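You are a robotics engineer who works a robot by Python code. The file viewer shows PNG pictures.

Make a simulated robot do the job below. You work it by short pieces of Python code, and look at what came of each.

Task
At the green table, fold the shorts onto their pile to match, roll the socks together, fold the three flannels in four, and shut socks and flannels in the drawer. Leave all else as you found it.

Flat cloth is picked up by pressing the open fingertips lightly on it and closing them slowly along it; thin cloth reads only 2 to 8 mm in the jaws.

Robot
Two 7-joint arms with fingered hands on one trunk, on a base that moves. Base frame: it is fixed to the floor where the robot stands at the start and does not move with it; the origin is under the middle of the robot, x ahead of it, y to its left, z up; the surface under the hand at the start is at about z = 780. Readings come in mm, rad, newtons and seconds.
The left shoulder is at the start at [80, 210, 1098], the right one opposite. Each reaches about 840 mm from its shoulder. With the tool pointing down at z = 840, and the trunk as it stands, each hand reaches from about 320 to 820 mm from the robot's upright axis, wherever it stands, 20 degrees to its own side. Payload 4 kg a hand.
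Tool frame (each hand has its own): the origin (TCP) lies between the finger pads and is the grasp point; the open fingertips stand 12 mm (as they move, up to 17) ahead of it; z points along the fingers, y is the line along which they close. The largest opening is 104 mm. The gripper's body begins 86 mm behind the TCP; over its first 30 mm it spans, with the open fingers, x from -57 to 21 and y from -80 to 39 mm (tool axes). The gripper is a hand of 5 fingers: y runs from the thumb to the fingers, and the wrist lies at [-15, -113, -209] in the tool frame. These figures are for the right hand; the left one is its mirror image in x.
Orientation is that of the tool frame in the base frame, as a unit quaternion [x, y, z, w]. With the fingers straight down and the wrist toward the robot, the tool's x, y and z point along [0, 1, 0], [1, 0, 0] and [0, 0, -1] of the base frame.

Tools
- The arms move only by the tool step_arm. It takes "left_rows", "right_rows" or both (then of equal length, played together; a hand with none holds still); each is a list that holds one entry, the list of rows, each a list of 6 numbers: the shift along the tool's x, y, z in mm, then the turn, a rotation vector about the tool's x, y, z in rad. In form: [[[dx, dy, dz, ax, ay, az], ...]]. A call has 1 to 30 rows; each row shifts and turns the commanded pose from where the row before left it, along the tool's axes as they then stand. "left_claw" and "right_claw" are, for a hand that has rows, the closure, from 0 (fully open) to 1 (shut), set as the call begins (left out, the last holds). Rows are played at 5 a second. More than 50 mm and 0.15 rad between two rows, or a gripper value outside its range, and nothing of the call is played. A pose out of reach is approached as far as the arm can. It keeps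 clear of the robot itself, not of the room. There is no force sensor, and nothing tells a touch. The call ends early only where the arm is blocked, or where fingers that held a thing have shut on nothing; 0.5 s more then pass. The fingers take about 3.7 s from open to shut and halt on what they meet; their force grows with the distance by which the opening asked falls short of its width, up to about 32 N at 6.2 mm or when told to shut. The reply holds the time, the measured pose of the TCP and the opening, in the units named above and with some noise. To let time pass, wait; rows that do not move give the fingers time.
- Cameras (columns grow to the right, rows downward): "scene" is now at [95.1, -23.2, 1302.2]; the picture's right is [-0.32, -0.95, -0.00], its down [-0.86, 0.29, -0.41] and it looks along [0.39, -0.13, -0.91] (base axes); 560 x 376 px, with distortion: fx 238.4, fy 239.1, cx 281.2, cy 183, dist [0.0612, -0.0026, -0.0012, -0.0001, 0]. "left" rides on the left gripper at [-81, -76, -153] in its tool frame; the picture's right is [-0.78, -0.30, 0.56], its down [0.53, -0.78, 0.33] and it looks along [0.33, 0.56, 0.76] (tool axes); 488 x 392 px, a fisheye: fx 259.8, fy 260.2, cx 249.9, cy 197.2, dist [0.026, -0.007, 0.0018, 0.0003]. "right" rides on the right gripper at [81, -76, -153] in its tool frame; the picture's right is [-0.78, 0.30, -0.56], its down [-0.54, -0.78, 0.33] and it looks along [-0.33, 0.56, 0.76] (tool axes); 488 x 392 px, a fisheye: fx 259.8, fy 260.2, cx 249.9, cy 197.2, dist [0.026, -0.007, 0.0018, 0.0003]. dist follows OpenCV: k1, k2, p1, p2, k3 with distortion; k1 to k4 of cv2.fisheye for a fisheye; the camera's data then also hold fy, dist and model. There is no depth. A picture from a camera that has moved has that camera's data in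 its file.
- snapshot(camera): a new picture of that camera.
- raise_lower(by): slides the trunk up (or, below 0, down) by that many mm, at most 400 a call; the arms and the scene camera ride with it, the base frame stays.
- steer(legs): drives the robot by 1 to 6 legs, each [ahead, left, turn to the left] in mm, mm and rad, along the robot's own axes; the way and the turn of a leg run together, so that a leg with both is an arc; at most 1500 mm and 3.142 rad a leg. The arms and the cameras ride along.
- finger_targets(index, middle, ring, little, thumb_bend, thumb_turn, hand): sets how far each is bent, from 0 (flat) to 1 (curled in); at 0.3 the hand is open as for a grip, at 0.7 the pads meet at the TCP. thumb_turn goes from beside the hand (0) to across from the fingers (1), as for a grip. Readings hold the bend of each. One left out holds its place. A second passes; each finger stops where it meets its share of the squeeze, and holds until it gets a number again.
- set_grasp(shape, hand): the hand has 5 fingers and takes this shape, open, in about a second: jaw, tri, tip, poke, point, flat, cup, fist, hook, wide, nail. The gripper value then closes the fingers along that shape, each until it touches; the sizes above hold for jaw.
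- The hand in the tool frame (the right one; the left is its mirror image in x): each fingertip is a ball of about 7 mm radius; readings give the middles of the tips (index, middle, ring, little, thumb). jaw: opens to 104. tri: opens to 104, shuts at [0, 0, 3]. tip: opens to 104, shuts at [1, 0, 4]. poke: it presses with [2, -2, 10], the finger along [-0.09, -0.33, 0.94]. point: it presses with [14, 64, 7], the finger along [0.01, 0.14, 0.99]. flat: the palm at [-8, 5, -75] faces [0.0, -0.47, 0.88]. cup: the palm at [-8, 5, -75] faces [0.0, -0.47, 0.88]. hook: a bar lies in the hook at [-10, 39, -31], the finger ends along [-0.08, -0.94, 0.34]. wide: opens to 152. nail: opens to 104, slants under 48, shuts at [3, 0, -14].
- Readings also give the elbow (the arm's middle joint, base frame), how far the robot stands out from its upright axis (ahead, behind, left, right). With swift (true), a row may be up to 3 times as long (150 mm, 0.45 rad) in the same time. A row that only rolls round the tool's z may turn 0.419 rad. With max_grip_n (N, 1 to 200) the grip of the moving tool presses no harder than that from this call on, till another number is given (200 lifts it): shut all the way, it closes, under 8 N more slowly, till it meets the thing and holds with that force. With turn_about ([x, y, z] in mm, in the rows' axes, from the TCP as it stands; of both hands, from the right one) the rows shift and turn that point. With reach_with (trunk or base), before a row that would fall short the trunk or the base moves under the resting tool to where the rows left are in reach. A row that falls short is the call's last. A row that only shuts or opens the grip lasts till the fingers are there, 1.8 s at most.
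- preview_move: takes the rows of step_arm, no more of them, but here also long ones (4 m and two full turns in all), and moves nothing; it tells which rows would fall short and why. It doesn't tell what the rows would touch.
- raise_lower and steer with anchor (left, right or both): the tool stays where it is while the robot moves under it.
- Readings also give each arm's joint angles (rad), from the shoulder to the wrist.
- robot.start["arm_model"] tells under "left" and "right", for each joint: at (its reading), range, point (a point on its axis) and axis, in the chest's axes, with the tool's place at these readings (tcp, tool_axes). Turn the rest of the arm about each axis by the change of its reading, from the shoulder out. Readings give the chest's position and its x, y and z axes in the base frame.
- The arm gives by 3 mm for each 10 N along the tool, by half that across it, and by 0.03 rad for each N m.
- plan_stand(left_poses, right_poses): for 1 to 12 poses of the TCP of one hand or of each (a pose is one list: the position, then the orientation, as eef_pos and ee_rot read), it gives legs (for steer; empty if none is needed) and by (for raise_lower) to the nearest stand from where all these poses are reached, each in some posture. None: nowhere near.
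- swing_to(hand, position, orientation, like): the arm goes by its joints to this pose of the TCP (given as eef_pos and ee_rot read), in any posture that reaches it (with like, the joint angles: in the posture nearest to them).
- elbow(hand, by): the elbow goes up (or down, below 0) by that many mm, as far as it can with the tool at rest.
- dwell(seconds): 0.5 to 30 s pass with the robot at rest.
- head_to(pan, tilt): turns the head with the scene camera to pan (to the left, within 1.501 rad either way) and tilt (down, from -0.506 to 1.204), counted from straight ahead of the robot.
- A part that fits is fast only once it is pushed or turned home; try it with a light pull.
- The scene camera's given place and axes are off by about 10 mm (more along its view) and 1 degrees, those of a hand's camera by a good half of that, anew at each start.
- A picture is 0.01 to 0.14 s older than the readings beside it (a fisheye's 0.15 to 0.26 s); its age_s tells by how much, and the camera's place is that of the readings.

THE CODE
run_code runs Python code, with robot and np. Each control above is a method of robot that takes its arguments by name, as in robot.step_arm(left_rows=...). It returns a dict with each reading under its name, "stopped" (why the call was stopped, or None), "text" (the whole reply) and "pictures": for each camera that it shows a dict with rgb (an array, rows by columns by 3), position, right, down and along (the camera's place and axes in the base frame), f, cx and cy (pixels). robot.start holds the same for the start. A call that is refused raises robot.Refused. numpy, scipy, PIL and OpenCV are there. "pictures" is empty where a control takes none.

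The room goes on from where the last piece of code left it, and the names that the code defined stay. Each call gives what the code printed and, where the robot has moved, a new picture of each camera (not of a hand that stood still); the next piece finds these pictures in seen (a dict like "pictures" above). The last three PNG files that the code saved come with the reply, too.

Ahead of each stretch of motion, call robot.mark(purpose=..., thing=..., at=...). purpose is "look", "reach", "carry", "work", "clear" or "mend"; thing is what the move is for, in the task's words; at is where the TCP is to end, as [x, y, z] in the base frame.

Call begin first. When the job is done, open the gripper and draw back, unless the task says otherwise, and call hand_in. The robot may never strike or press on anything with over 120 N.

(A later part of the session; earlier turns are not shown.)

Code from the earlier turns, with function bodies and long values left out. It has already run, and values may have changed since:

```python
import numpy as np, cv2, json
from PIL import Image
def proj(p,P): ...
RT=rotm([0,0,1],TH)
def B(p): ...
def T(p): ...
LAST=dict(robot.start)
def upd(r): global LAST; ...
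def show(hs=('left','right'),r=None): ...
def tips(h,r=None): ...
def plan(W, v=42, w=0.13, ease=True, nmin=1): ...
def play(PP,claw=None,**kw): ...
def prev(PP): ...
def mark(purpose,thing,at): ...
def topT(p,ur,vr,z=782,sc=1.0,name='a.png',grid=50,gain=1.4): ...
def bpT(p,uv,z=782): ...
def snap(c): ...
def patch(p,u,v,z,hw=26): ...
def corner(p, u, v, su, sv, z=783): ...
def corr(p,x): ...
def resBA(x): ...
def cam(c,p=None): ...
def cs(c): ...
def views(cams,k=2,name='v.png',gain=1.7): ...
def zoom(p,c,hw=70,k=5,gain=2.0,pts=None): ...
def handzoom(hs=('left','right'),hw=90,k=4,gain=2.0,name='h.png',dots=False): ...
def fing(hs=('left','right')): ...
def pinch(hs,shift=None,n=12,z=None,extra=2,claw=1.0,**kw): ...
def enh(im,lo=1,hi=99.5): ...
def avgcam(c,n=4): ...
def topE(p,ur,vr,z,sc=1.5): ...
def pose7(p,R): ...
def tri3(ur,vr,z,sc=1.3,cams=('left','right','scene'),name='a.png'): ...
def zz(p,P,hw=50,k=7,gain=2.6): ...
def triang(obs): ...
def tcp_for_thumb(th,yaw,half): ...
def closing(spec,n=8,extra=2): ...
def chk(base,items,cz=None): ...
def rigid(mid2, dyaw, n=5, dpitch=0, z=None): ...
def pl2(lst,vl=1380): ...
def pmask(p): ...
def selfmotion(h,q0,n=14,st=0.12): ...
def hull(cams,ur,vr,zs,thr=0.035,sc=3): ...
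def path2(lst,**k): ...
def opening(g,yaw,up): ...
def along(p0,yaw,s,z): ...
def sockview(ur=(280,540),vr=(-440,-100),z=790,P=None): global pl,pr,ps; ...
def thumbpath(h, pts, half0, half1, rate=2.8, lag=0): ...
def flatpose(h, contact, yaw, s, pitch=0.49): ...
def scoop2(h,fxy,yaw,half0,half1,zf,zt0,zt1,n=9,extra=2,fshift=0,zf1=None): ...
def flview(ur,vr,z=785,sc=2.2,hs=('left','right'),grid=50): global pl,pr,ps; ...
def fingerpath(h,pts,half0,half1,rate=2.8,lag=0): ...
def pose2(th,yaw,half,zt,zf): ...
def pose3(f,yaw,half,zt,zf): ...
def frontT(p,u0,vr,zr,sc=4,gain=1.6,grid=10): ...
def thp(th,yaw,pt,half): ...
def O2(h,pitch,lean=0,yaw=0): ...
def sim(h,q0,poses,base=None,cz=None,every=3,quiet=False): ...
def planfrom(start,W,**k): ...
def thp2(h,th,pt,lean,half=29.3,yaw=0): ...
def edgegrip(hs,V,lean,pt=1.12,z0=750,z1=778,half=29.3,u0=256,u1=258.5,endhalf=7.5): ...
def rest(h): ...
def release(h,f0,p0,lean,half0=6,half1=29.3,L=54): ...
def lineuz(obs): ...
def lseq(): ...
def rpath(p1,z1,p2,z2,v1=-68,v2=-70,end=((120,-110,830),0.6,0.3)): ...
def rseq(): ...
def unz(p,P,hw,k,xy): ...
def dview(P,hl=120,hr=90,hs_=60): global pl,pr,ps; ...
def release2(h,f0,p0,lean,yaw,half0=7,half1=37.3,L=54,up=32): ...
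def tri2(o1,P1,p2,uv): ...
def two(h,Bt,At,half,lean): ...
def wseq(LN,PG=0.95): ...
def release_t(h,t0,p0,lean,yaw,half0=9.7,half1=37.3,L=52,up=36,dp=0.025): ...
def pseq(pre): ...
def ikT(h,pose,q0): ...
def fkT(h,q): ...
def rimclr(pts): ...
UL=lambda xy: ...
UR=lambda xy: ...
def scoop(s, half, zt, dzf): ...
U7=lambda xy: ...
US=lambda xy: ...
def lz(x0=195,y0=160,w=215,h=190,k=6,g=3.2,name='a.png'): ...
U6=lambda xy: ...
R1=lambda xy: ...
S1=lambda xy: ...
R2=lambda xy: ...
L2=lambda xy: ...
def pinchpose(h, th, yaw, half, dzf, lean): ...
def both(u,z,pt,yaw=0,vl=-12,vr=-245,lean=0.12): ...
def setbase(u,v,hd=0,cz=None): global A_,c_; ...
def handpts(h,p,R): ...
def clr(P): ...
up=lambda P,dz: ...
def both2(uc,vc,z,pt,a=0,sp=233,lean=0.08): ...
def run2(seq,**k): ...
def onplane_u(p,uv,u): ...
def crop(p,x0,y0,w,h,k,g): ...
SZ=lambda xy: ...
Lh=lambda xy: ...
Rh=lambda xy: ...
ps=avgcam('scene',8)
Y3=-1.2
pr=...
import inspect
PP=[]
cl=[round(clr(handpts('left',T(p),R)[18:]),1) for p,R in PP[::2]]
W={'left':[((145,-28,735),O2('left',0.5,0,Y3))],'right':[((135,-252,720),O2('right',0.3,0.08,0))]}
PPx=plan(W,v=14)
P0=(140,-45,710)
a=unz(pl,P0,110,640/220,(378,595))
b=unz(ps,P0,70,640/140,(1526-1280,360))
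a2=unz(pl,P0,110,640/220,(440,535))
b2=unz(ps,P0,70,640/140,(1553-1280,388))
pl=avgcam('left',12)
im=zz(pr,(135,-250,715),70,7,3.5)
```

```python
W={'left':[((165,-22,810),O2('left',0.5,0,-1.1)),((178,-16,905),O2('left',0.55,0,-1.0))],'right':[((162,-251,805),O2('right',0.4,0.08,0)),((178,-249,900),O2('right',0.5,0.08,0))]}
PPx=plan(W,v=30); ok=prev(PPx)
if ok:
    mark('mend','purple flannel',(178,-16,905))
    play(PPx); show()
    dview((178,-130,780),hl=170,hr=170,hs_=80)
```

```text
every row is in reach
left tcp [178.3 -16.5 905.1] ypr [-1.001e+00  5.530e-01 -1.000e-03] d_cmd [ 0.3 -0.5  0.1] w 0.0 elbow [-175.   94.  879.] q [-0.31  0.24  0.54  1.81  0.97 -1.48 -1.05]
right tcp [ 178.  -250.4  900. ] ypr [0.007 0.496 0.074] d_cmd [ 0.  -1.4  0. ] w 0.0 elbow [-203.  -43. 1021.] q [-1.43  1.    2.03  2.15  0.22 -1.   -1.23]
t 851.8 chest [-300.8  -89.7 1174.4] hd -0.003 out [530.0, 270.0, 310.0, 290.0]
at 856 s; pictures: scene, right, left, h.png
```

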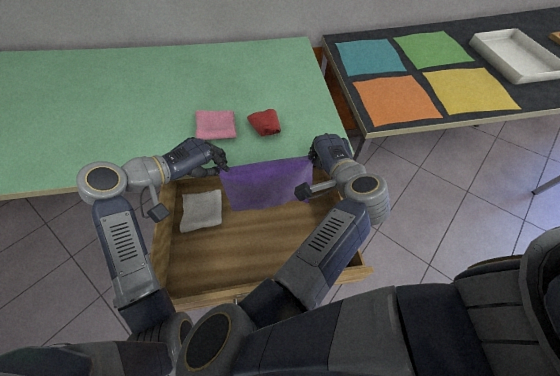

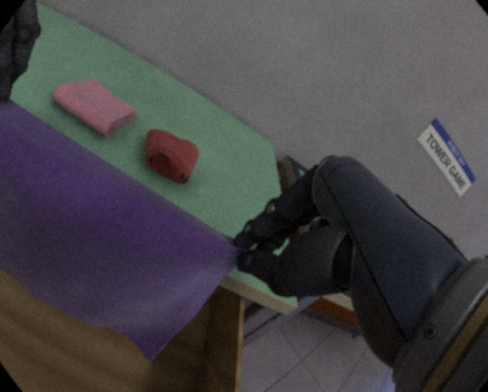

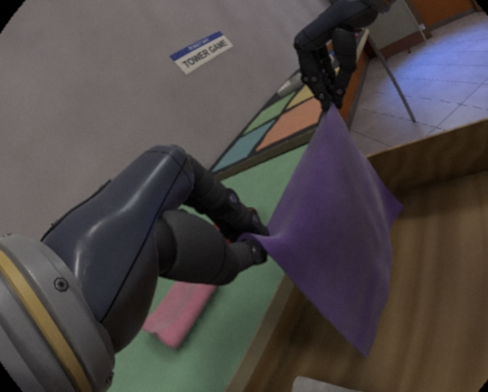

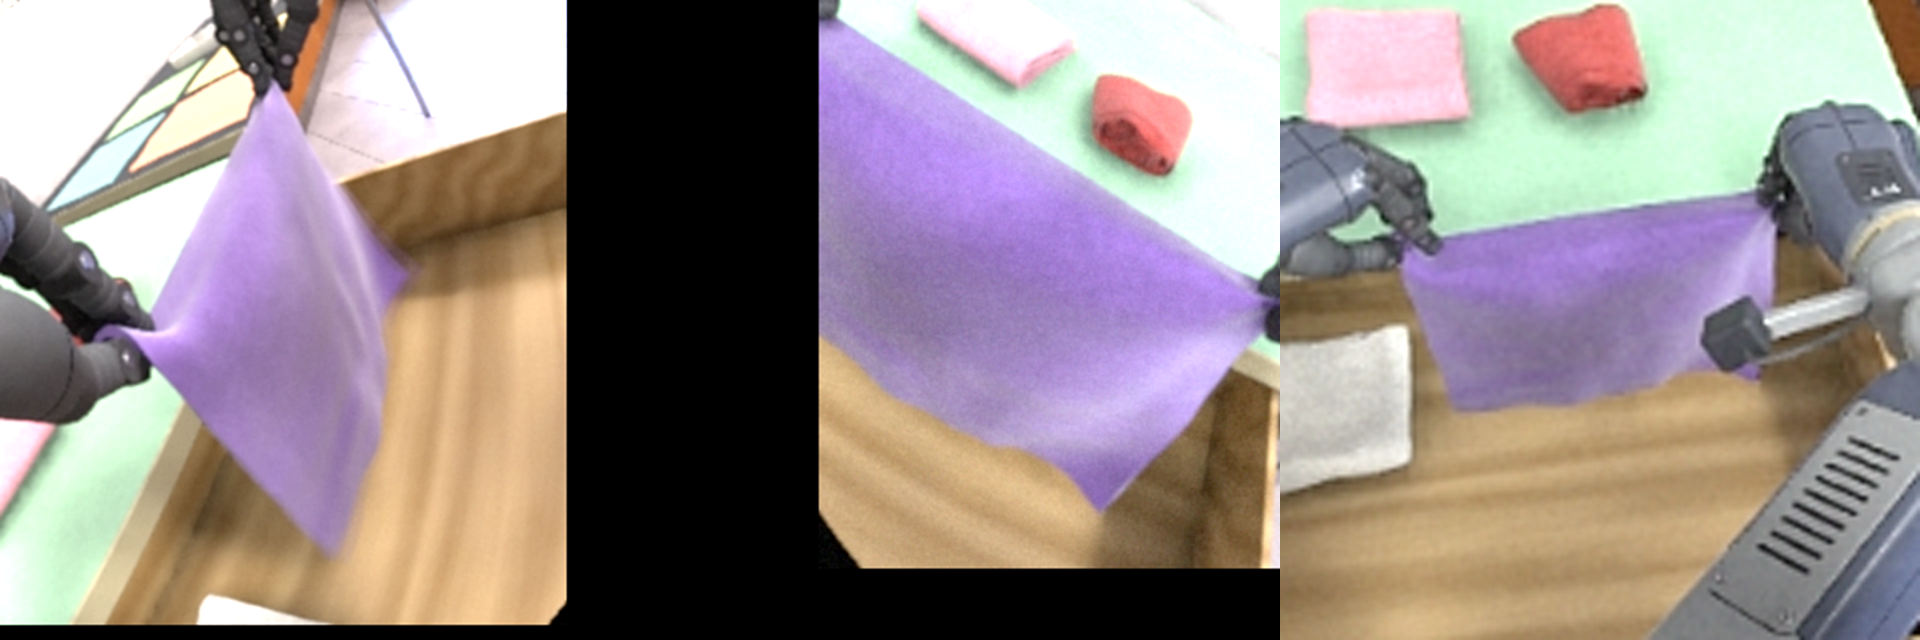

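```python
pl=avgcam('left'); pr=avgcam('right'); ps=avgcam('scene')
def purple_mask(p):
    a=p['rgb'].astype(float); return ((a[...,2]>a[...,1]*1.35)&(a[...,0]>a[...,1]*1.05)&(a[...,2]>30))
im=np.hstack([cv2.resize(np.clip(p['rgb']*2.2,0,255).astype(np.uint8),None,fx=2,fy=2,interpolation=cv2.INTER_CUBIC) for p in (pl,pr)]); Image.fromarray(im).save('w.png')
print(triang([(pl,(367,356)),(ps,(231.5,210))]), triang([(pl,(403,206)),(pr,(150,360))]))
print([ (j['range']) for j in robot.start['arm_model']['right']['joints']] if 'joints' in robot.start['arm_model']['right'] else robot.start['arm_model']['right'])
```

```text
(array([162.8,  -4.1, 701.4]), [0.4, 0.1]) (array([ 158.9, -252.6,  686. ]), [0.8, 1.1])
{'at': [1.31092, 0.82711, -0.9053, 1.99526, 0.83846, -1.69803, 0.10943], 'range': [[-1.8675, 1.8675], [-1.15192, 2.16421], [-2.56563, 2.56563], [0.03491, 2.56563], [-2.86234, 2.86234], [-2.00713, 2.00713], [-3.00197, 3.00197]], 'point': [[77.9, -208.4, 70.5], [78.1, -208.5, 0.5], [95.2, -272.6, -60.3], [117.8, -418.1, -211.3], [175.5, -392.9, -136.1], [320.7, -370.5, 5.5], [362.8, -370.8, -50.5]], 'axis': [[0.0018, -0.0014, -1.0], [-0.9664, -0.2569, -0.0013], [0.1903, -0.7122, -0.6757], [-0.461, -0.6725, 0.579], [0.7115, 0.1098, 0.694], [0.0861, -0.9939, 0.069], [0.6015, -0.0034, -0.7989]], 'slides': [False, False, False, False, False, False, False], 'tcp': [434.1, -356.4, -203.9], 'tool_axes': [[0.0012, 1.0, -0.0033], [1.0, -0.0012, -0.0004], [-0.0004, -0.0033, -1.0]]}
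at 856 s; pictures: w.png
```

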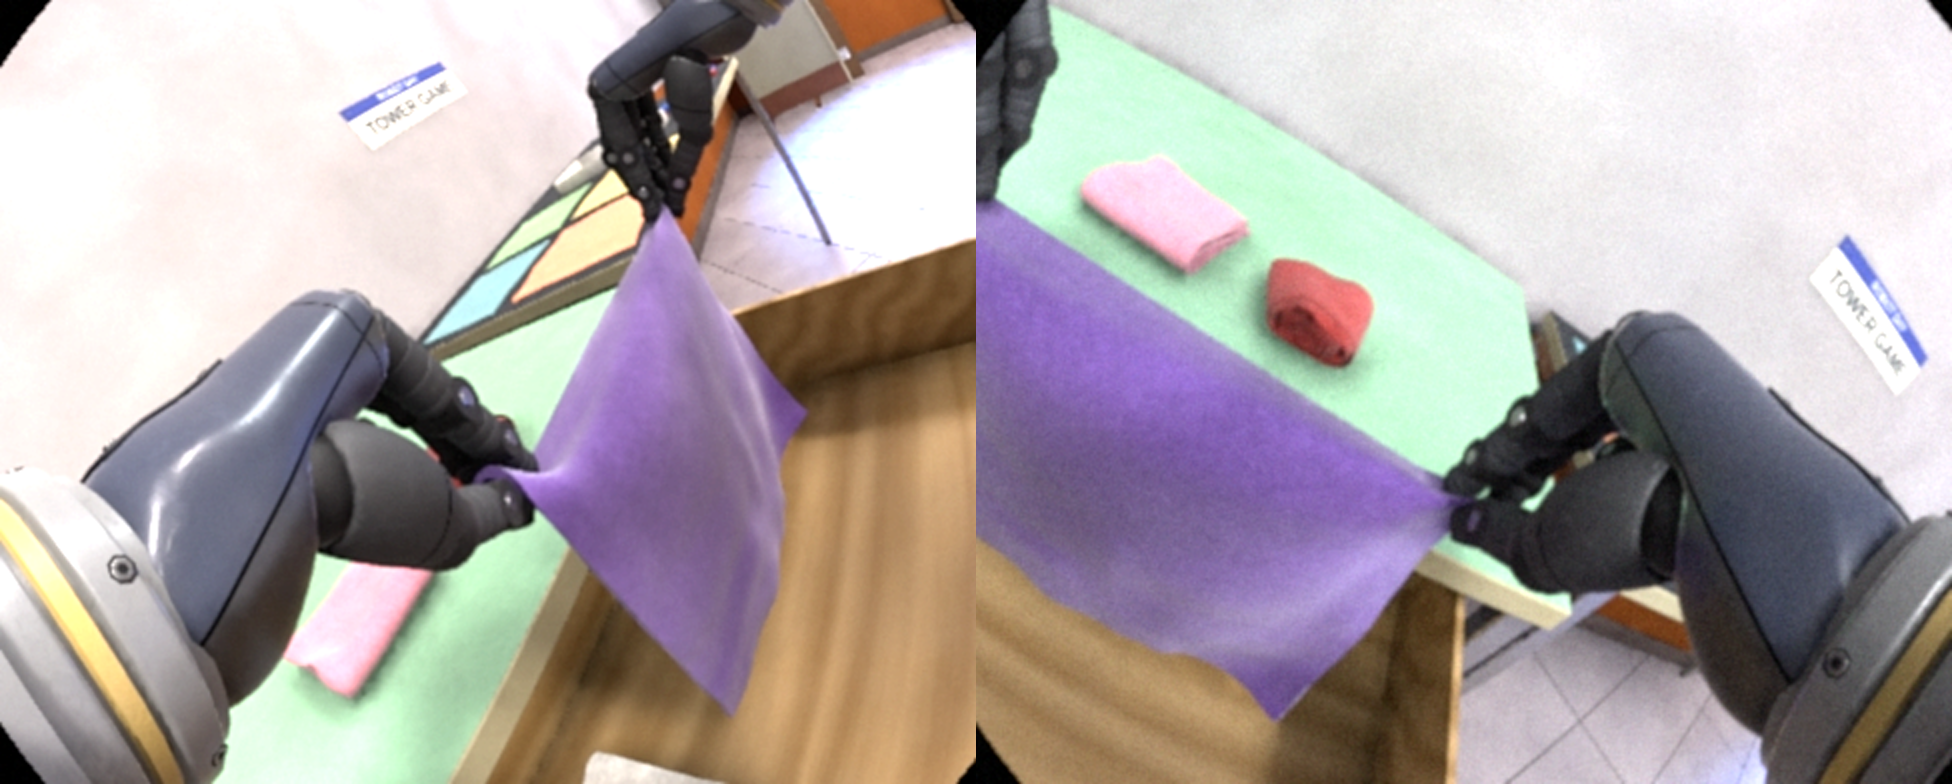

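```python
def vplane(p,u,vr=(20,-300),zr=(930,650),sc=2,g=2.2):
    vs=np.arange(vr[0],vr[1],-1/sc); zs=np.arange(zr[0],zr[1],-1/sc); V,Z=np.meshgrid(vs,zs)
    U=u(Z) if callable(u) else np.full_like(V,u)
    X=B(np.stack([U.ravel(),V.ravel(),Z.ravel()],1)); uv=proj(p,X).astype(np.float32)
    im=cv2.remap(np.clip(p['rgb'].astype(np.float32)*g,0,255),uv[:,0].reshape(V.shape),uv[:,1].reshape(V.shape),cv2.INTER_CUBIC); im=np.clip(im,0,255).astype(np.uint8).copy()
    for z in range(660,930,20):
        y=int((zr[0]-z)*sc); cv2.line(im,(0,y),(12,y),(255,255,0),1); cv2.putText(im,str(z),(14,y+4),0,0.35,(255,255,0),1)
    for v in range(0,-300,-50):
        x=int((vr[0]-v)*sc); cv2.line(im,(x,0),(x,12),(255,255,0),1); cv2.putText(im,str(v),(x-10,24),0,0.35,(255,255,0),1)
    return im
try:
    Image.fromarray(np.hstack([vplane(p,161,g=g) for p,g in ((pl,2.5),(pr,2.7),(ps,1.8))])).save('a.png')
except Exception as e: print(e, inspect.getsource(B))
print([np.round(T(p['position'])) for p in (pl,pr,ps)])
im=np.hstack([zz(pl,(165,-100,720),100,4,3.2),zz(pr,(165,-170,720),100,4,3.5)]); Image.fromarray(im).save('h.png')
```

```text
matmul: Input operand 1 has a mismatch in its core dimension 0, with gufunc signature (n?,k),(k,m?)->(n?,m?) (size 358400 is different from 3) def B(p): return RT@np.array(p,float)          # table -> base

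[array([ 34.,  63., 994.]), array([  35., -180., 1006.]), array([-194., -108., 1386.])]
at 856 s; pictures: h.png
```

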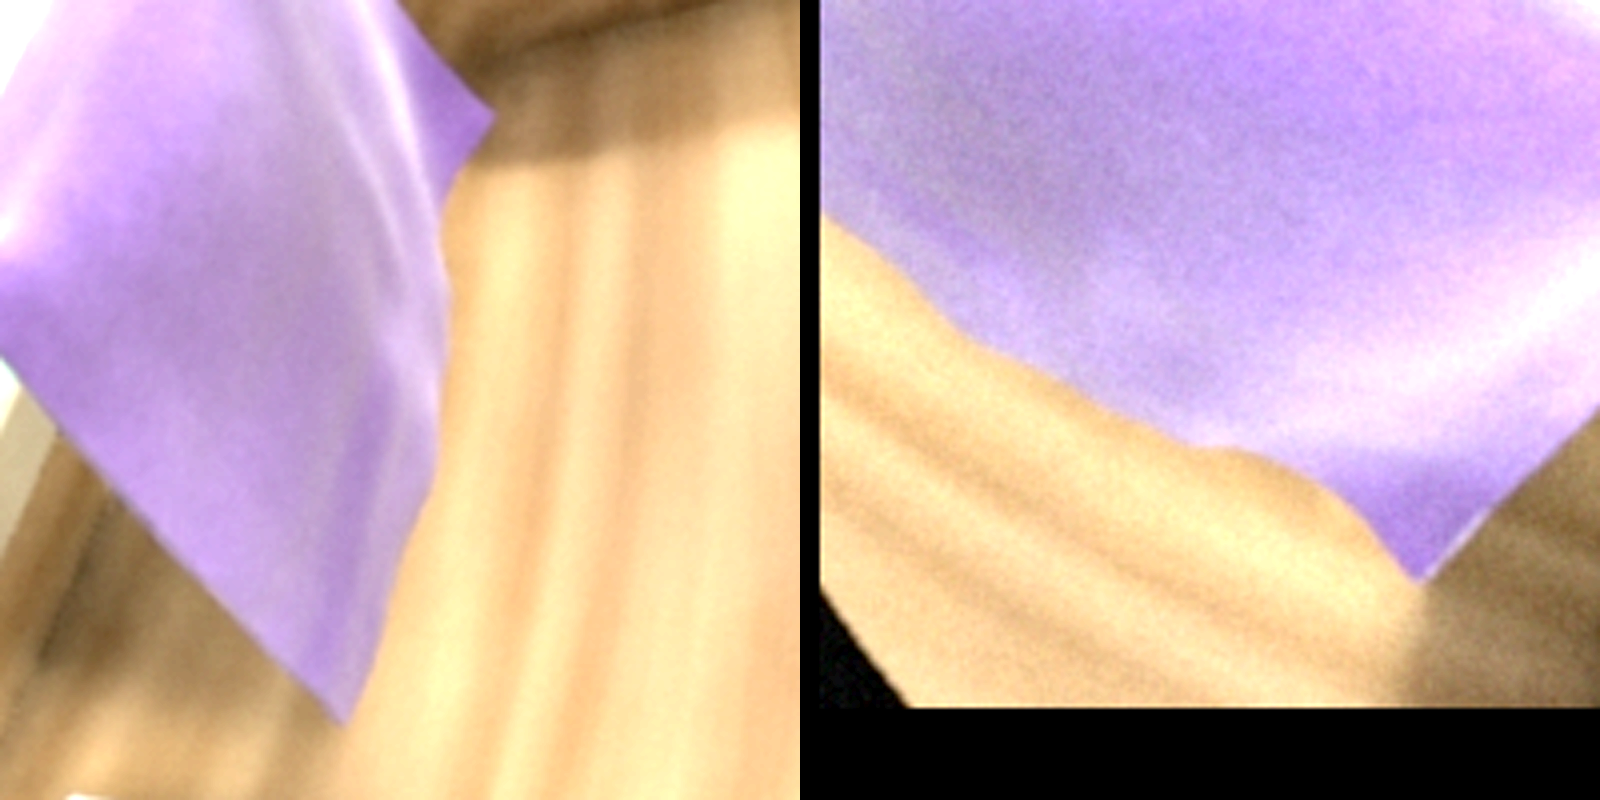

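```python
def vplane(p,u,vr=(20,-300),zr=(930,650),sc=2,g=2.2):
    vs=np.arange(vr[0],vr[1],-1/sc); zs=np.arange(zr[0],zr[1],-1/sc); V,Z=np.meshgrid(vs,zs)
    U=u(Z) if callable(u) else np.full_like(V,u)
    X=np.stack([U.ravel(),V.ravel(),Z.ravel()],1)@RT.T; uv=proj(p,X).astype(np.float32)
    im=cv2.remap(np.clip(p['rgb'].astype(np.float32)*g,0,255),uv[:,0].reshape(V.shape),uv[:,1].reshape(V.shape),cv2.INTER_CUBIC); im=np.clip(im,0,255).astype(np.uint8).copy()
    for z in range(660,930,20):
        y=int((zr[0]-z)*sc); cv2.line(im,(0,y),(12,y),(255,255,0),1); cv2.putText(im,str(z),(14,y+4),0,0.35,(0,0,0),1)
    for v in range(0,-300,-50):
        x=int((vr[0]-v)*sc); cv2.line(im,(x,0),(x,12),(255,255,0),1); cv2.putText(im,str(v),(x-10,24),0,0.35,(0,0,0),1)
    return im
Image.fromarray(np.hstack([vplane(p,163,g=g) for p,g in ((pl,2.5),(pr,2.7),(ps,1.8))])).save('a.png')
Image.fromarray(zz(ps,(165,-130,790),60,10,2.3)).save('h.png')
```

```text
at 856 s; pictures: a.png, h.png
```

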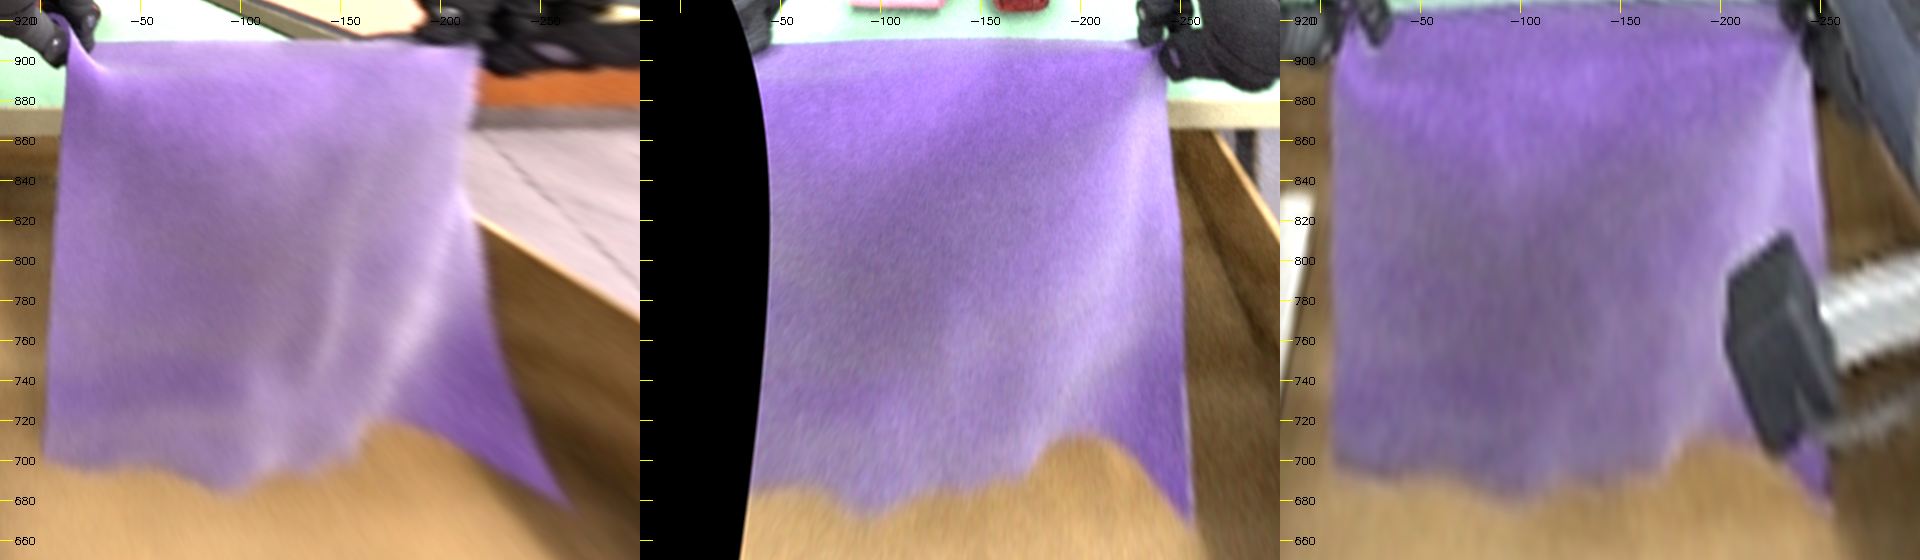

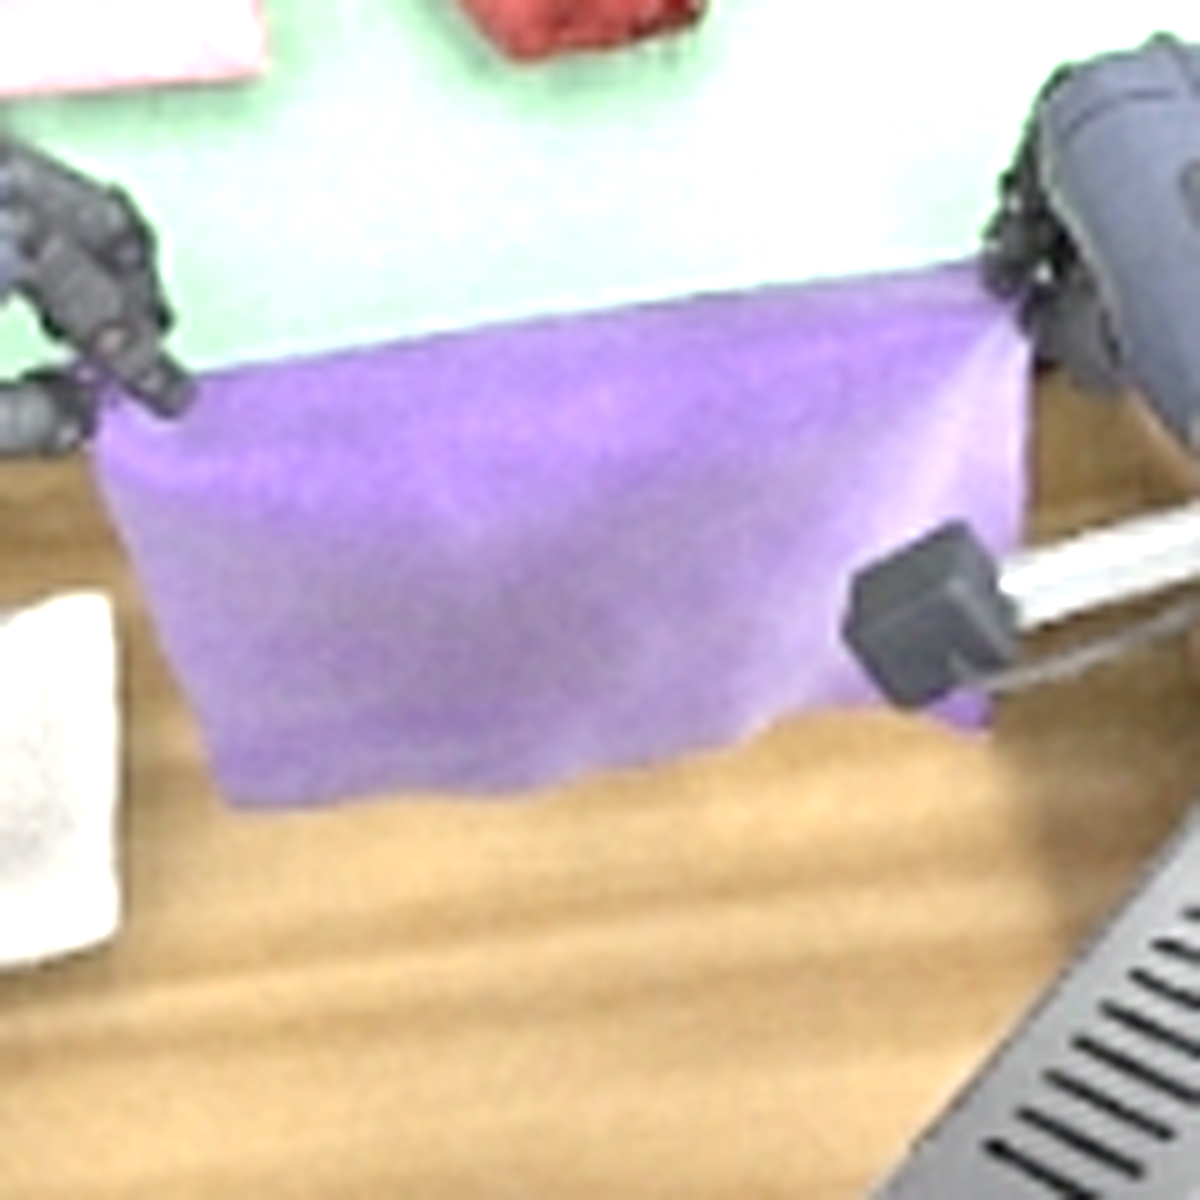

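```python
def BB(u,z,pl_=0.5,pr_=0.5,yl=-1.05,dzl=-4,vl=-22,vr=-255,dul=0):
    return {'left':((u+dul,vl,z+dzl),O2('left',pl_,0,yl)),'right':((u,vr,z),O2('right',pr_,0.08,0))}
s=BB(256,885,0.55,0.5)
PPx=plan({h:[s[h]] for h in s},v=16); ok=prev(PPx)
if ok:
    mark('mend','purple flannel',s['left'][0])
    play(PPx); show()
    for k,L in selfmotion('right',LAST['right_joint angles'],n=22,st=0.15).items(): print(k,L[::3])
```

```text
every row is in reach
left tcp [255.9 -22.8 880.9] ypr [-1.045  0.551 -0.005] d_cmd [-0.1 -0.8 -0.1] w 0.0 elbow [-107.   76.  901.] q [-0.27  0.48  0.55  1.44  0.9  -1.46 -1.23]
right tcp [ 256.2 -257.   884.3] ypr [0.007 0.496 0.074] d_cmd [ 0.2 -2.  -0.7] w 0.0 elbow [-140.  -61. 1014.] q [-1.16  0.99  1.83  1.88  0.13 -0.93 -1.22]
t 857.7 chest [-299.9  -89.8 1175.1] hd -0.003 out [610.0, 270.0, 310.0, 300.0]
1 [([-127.0, -50.0, 1037.0], [-1.13, 1.07, 1.88, 1.88, 0.13, -0.94, -1.32], 0), ([-85.0, -40.0, 1108.0], [-1.03, 1.32, 2.04, 1.88, 0.12, -0.98, -1.65], 0), ([-44.0, -57.0, 1178.0], [-0.88, 1.54, 2.22, 1.88, 0.1, -1.01, -1.96], 0), ([-8.0, -98.0, 1238.0], [-0.71, 1.73, 2.42, 1.88, 0.07, -1.03, -2.27], 0), ([8.0, -127.0, 1263.0], [-0.6, 1.81, 2.54, 1.88, 0.05, -1.03, -2.42], 0), ([8.0, -127.0, 1263.0], [-0.6, 1.81, 2.54, 1.88, 0.05, -1.03, -2.42], 0), ([8.0, -127.0, 1263.0], [-0.6, 1.81, 2.54, 1.88, 0.05, -1.03, -2.42], 0), ([8.0, -127.0, 1263.0], [-0.6, 1.81, 2.54, 1.88, 0.05, -1.03, -2.42], 0)]
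-1 [([-152.0, -71.0, 992.0], [-1.19, 0.9, 1.78, 1.88, 0.13, -0.92, -1.11], 0), ([-182.0, -122.0, 936.0], [-1.24, 0.64, 1.63, 1.88, 0.12, -0.89, -0.78], 0), ([-202.0, -185.0, 898.0], [-1.22, 0.4, 1.43, 1.88, 0.09, -0.86, -0.46], 0), ([-209.0, -238.0, 881.0], [-1.06, 0.23, 1.15, 1.88, 0.07, -0.85, -0.23], 0), ([-211.0, -266.0, 877.0], [-0.79, 0.15, 0.82, 1.88, 0.05, -0.84, -0.11], 0), ([-211.0, -282.0, 876.0], [-0.5, 0.12, 0.49, 1.88, 0.05, -0.84, -0.04], 0), ([-211.0, -293.0, 875.0], [-0.19, 0.11, 0.16, 1.88, 0.04, -0.84, 0.01], 0), ([-210.0, -304.0, 875.0], [0.11, 0.11, -0.17, 1.88, 0.04, -0.84, 0.05], 0)]
at 858 s; pictures: scene, right, left
```

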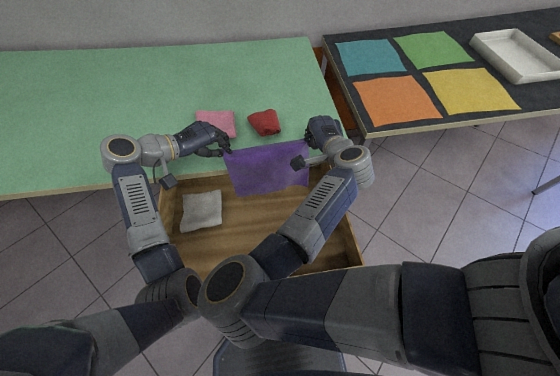

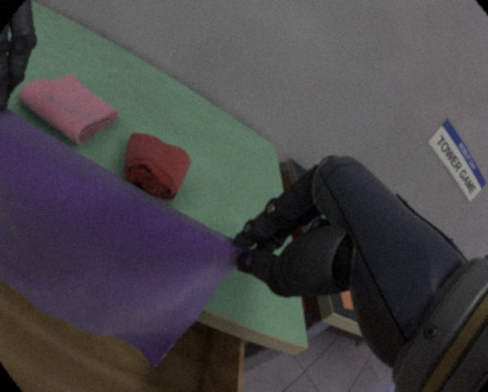

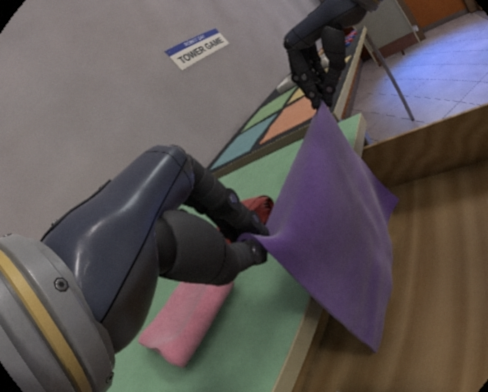

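```python
mark('mend','purple flannel',(256,-255,885))
r=upd(robot.elbow(hand='right',by=-138)); print(r['text'][:300]); show()
```

```text
time: 860.8
left_eef_pos: [252.7, -44.5, 880.9]
left_ee_rot: [0.939, 0.211, 0.058, 0.266]
left_gripper_width: 0.0
left_shape: jaw
left_bend: [0.68, 0.71, 0.72, 0.72, 0.7, 1.0]
left_fingertips: [[-7.4, 5.1, 4.9], [6.9, 1.4, 2.7], [26.9, 0.1, 0.5], [43.4, 1.8, -12.4], [-0.2, -6.7, 3.6]]
left_joint ang
left tcp [255.5 -23.1 880.9] ypr [-1.043  0.551 -0.004] d_cmd [-0.5 -1.1 -0.1] w 0.0 elbow [-107.   76.  901.] q [-0.27  0.48  0.55  1.44  0.9  -1.46 -1.23]
right tcp [ 256.  -257.4  884.1] ypr [0.003 0.497 0.072] d_cmd [-0.  -2.4 -0.9] w 0.0 elbow [-211. -240.  881.] q [-1.07  0.23  1.15  1.88  0.06 -0.84 -0.22]
t 860.8 chest [-300.3  -90.2 1175.5] hd -0.003 out [610.0, 270.0, 310.0, 300.0]
at 861 s; pictures: scene
```

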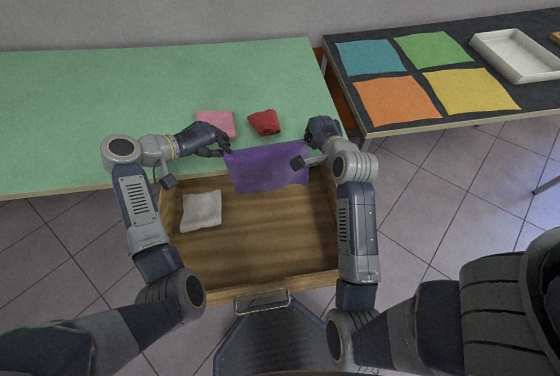

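```python
seq=[BB(252,864,0.55,0.5),BB(222,848,0.55,0.5),BB(176,828,0.52,0.48),BB(128,783,0.5,0.45),BB(94,740,0.48,0.4),BB(100,712,0.48,0.35),BB(130,688,0.48,0.3),BB(168,666,0.48,0.25,dzl=2)]
PPall=plan({h:[s[h] for s in seq] for h in ('left','right')},v=20); print(len(PPall['left'])); prev({h:PPall[h][:30] for h in PPall})
for h in PPall: print(h,[round(clr(handpts(h,T(p),R)[18:])) for p,R in PPall[h][::2]])
mark('mend','purple flannel',seq[2]['left'][0])
run2(seq[:3],v=12); show()
dview((200,-135,700),hl=130,hr=130,hs_=70)
```

```text
19
every row is in reach
left [194, 187, 181, 167, 135, 101, 66, 48, 44, 36]
right [225, 202, 190, 173, 143, 118, 90, 71, 78, 72]
left tcp [176.3 -23.5 824.1] ypr [-1.054  0.52   0.004] d_cmd [ 0.3 -1.5  0.1] w 0.0 elbow [-198.  100.  877.] q [-0.35  0.16  0.55  1.62  1.02 -1.36 -1.28]
right tcp [ 175.7 -257.4  827.2] ypr [0.008 0.475 0.08 ] d_cmd [-0.3 -2.4 -0.8] w 0.0 elbow [-294. -402.  901.] q [-1.08 -0.37  0.78  1.98 -0.19 -0.65  0.57]
t 864.9 chest [-300.9  -90.6 1175.5] hd -0.003 out [530.0, 270.0, 310.0, 380.0]
at 866 s; pictures: scene, right, left, h.png
```

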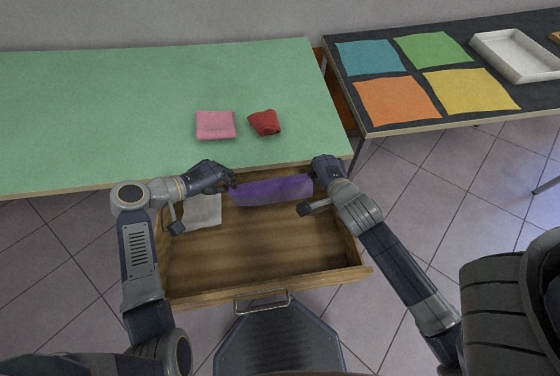

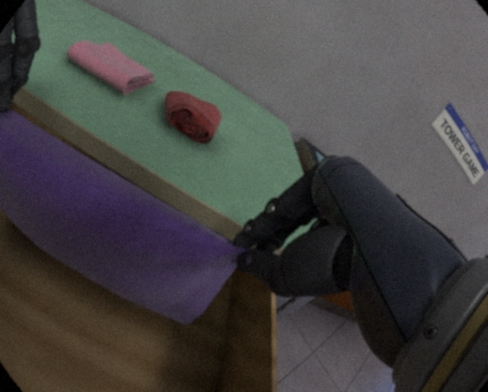

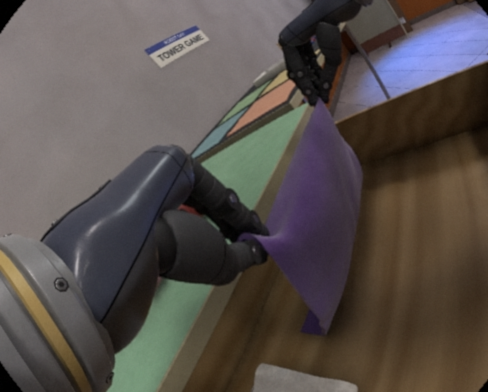

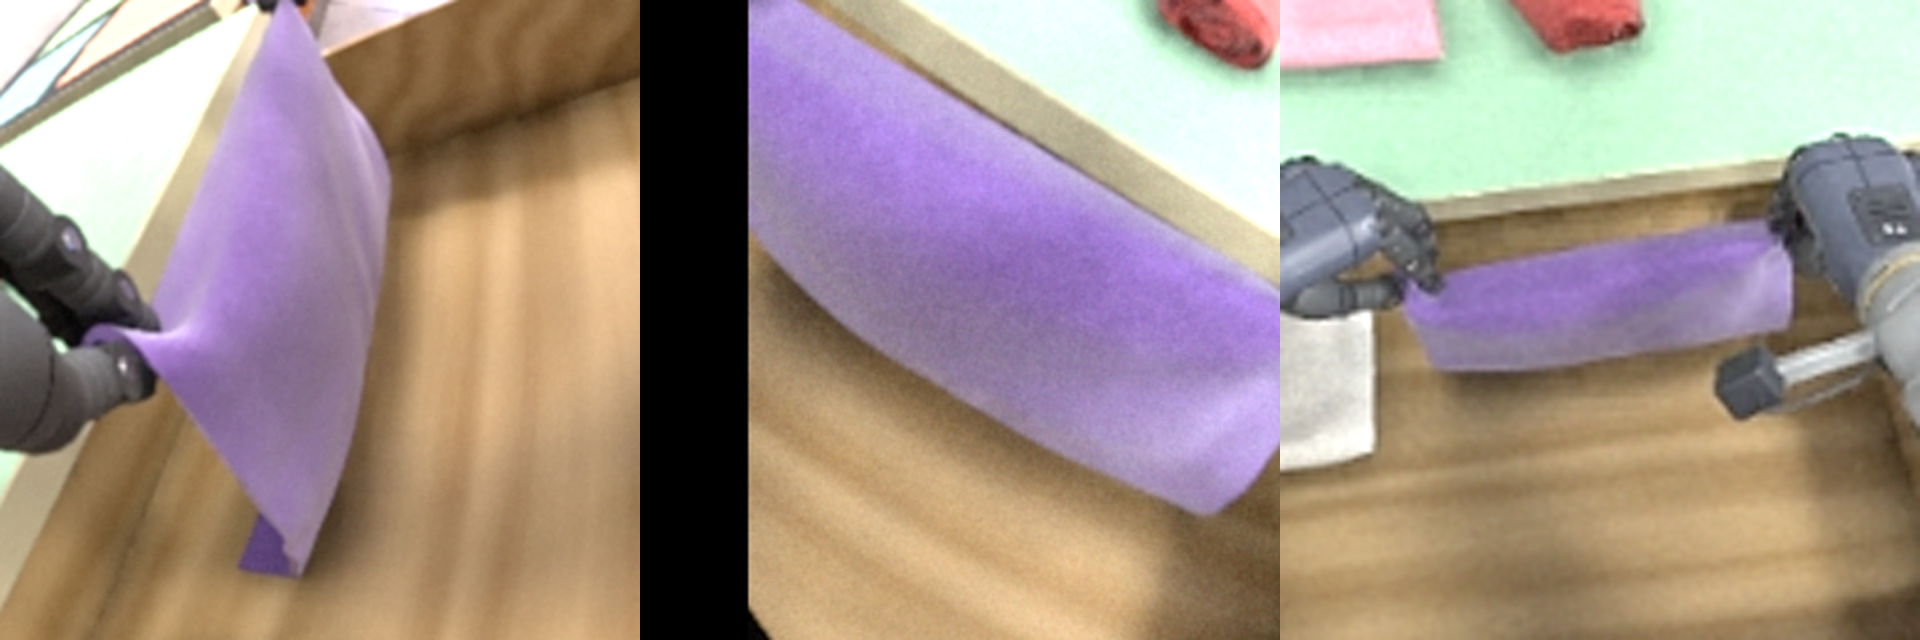

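```python
P0=(200,-135,700)
print(bpT(pl,unz(pl,P0,130,640/260,(238,571)),647), bpT(pl,unz(pl,P0,130,640/260,(299,577)),649))
print(bpT(pr,unz(pr,P0,130,640/260,(1208-640,515)),680))
mark('mend','purple flannel',seq[4]['left'][0])
run2([BB(130,785,0.5,0.45),BB(96,742,0.48,0.4)],v=16); show()
dview((160,-135,680),hl=140,hr=140,hs_=70)
```

```text
[[243.86783294 -16.92804981 647.        ]] [[205.72737613 -17.30216794 649.        ]]
[[ 183.59518836 -272.08503565  680.        ]]
left tcp [ 95.5 -22.7 738.3] ypr [-1.05   0.484 -0.002] d_cmd [-0.5 -0.7  0.3] w 0.0 elbow [-291.  139.  882.] q [-0.41 -0.18  0.47  1.62  1.21 -1.11 -1.47]
right tcp [  95.  -257.7  741.5] ypr [0.004 0.398 0.075] d_cmd [-1.  -2.7 -0.5] w 0.0 elbow [-359. -417.  933.] q [-0.75 -0.57  0.32  1.91 -0.58 -0.46  0.97]
t 868.3 chest [-301.9  -90.4 1174.4] hd -0.003 out [450.0, 270.0, 310.0, 390.0]
at 869 s; pictures: scene, right, left, h.png
```

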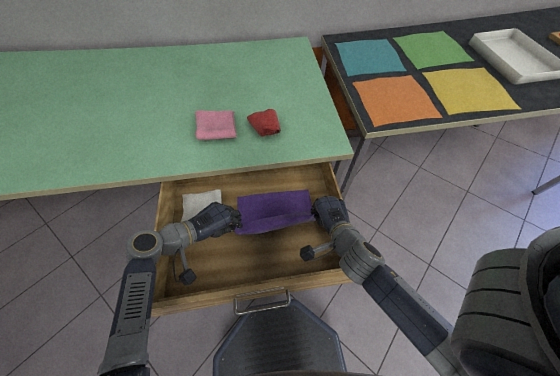

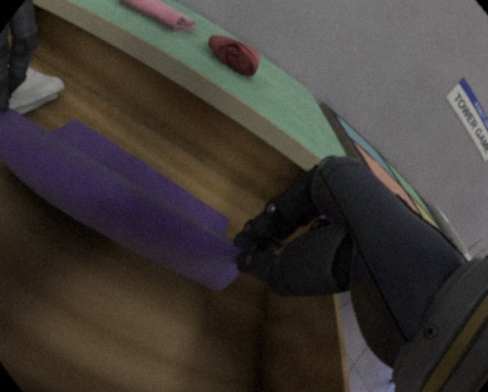

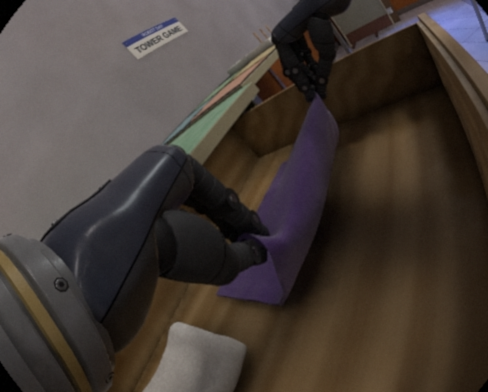

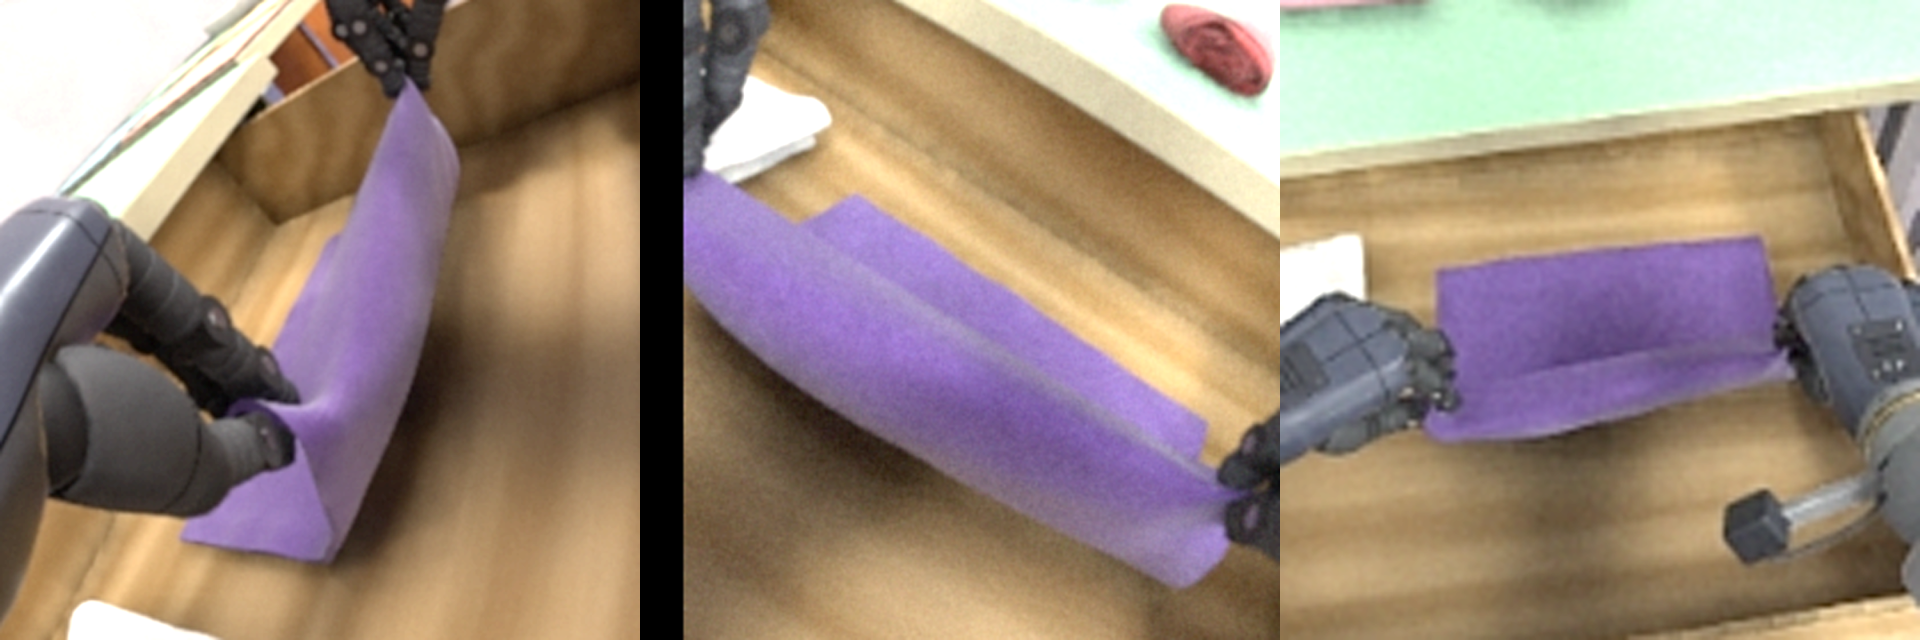

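```python
P0=(160,-135,680); k=640/280
print('c2',bpT(pl,unz(pl,P0,140,k,(180,540)),647),bpT(pr,unz(pr,P0,140,k,(855-640,195)),647),bpT(ps,unz(ps,P0,70,640/140,(1437-1280,270)),647))
print('c3',bpT(pl,unz(pl,P0,140,k,(333,237)),647),bpT(pr,unz(pr,P0,140,k,(1205-640,420)),647),bpT(ps,unz(ps,P0,70,640/140,(1761-1280,236)),647))
print('foot',bpT(pl,unz(pl,P0,140,k,(330,563)),650))
print(tips('left'),tips('right'))
im=np.hstack([zz(pl,(110,-250,730),40,10,3.2),zz(pr,(110,-30,730),40,10,3.5)]); Image.fromarray(im).save('h.png')
```

```text
c2 [[239.24989989 -16.40379262 647.        ]] [[236.30944716 -19.96221843 647.        ]] [[240.78032892 -17.33503168 647.        ]]
c3 [[ 227.80713437 -271.58185191  647.        ]] [[ 231.56007474 -271.35306408  647.        ]] [[ 232.70545153 -272.40321828  647.        ]]
foot [[124.81797282 -12.7562086  650.        ]]
[[ 92.4041383  -32.31731555 736.34527441]
 [102.67934448 -21.48226491 736.54976289]
 [118.95847765  -9.65856686 737.86124594]
 [131.06260409   2.44806337 750.04605728]
 [ 93.15661479 -19.15289291 731.99765948]] [[ 101.09117259 -250.64552616  739.41028581]
 [  98.82078304 -267.10077398  736.97304342]
 [  95.47951425 -286.08544006  738.6607569 ]
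 [  92.42273681 -300.66830384  750.73370997]
 [  89.88755969 -257.85295632  736.71733047]]
at 869 s; pictures: h.png
```

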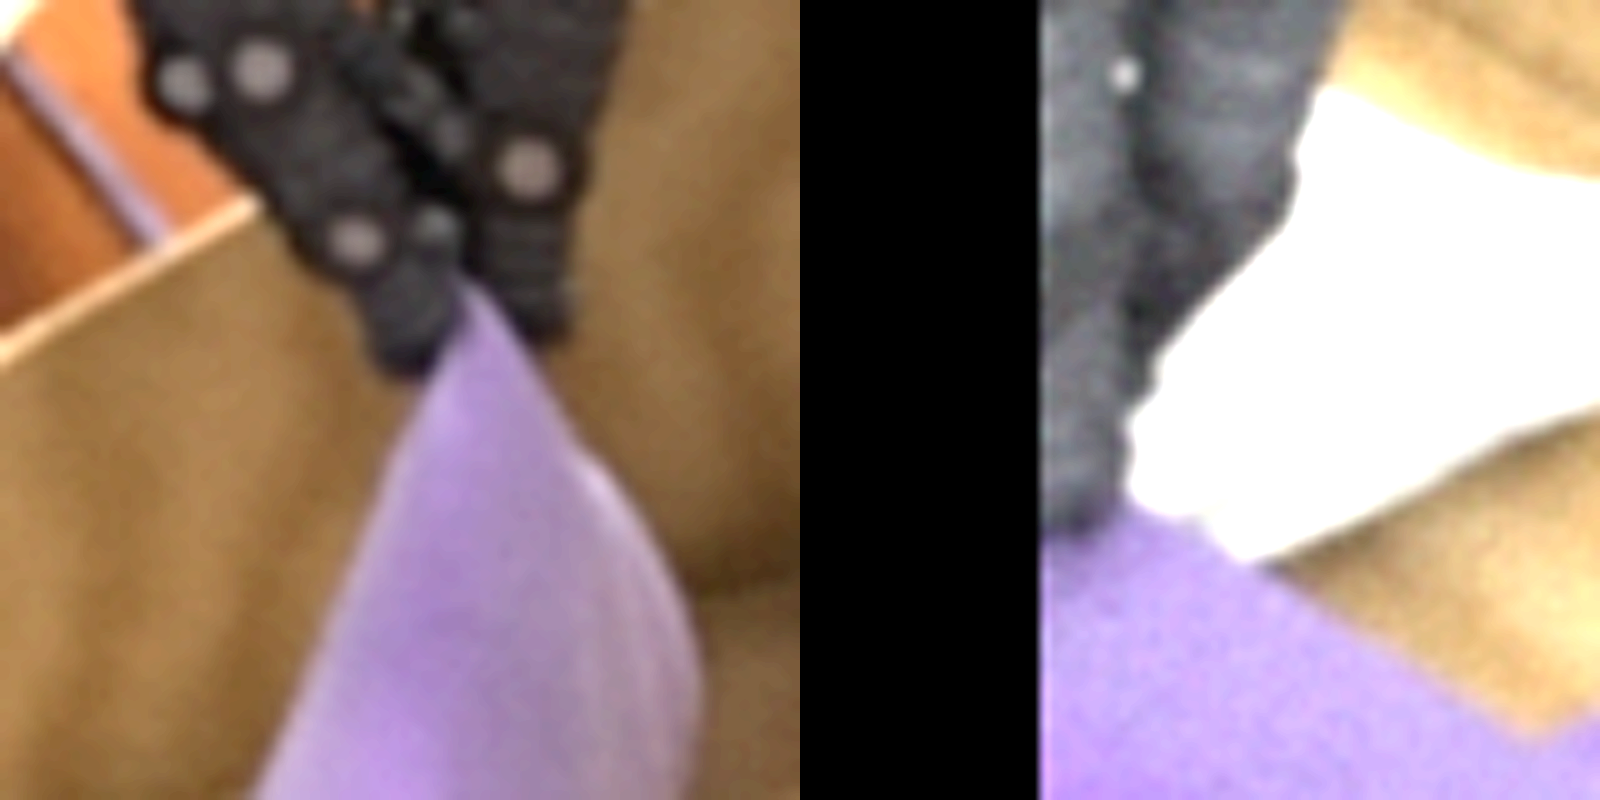

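```python
mark('mend','purple flannel',(205,-26,690))
kw=dict(vl=-25.5,vr=-258,dzl=0)
run2([BB(112,722,0.48,0.36,yl=-1.1,**kw),BB(160,705,0.48,0.32,yl=-1.15,dul=2,**kw),BB(204,690,0.48,0.3,yl=-1.2,dul=4,**kw)],v=16); show()
dview((190,-140,665),hl=140,hr=140,hs_=60)
topT(ps,(80,280),(-310,30),z=665,sc=3,name='a.png',grid=20,gain=1.9)
```

```text
left tcp [207.4 -26.2 690.7] ypr [-1.192  0.479 -0.004] d_cmd [-0.6 -0.7  0.7] w 0.0 elbow [-136.   85.  889.] q [-0.25  0.37  0.6   0.98  0.95 -1.35 -1.78]
right tcp [ 203.4 -260.5  689.5] ypr [0.009 0.299 0.074] d_cmd [-0.6 -2.5 -0.5] w 0.0 elbow [-258. -362.  883.] q [-1.3  -0.2   1.06  1.51 -0.07 -0.48  0.39]
t 871.3 chest [-300.6  -90.4 1174.8] hd -0.003 out [570.0, 270.0, 310.0, 330.0]
at 871 s; pictures: scene, right, left, h.png, a.png
```

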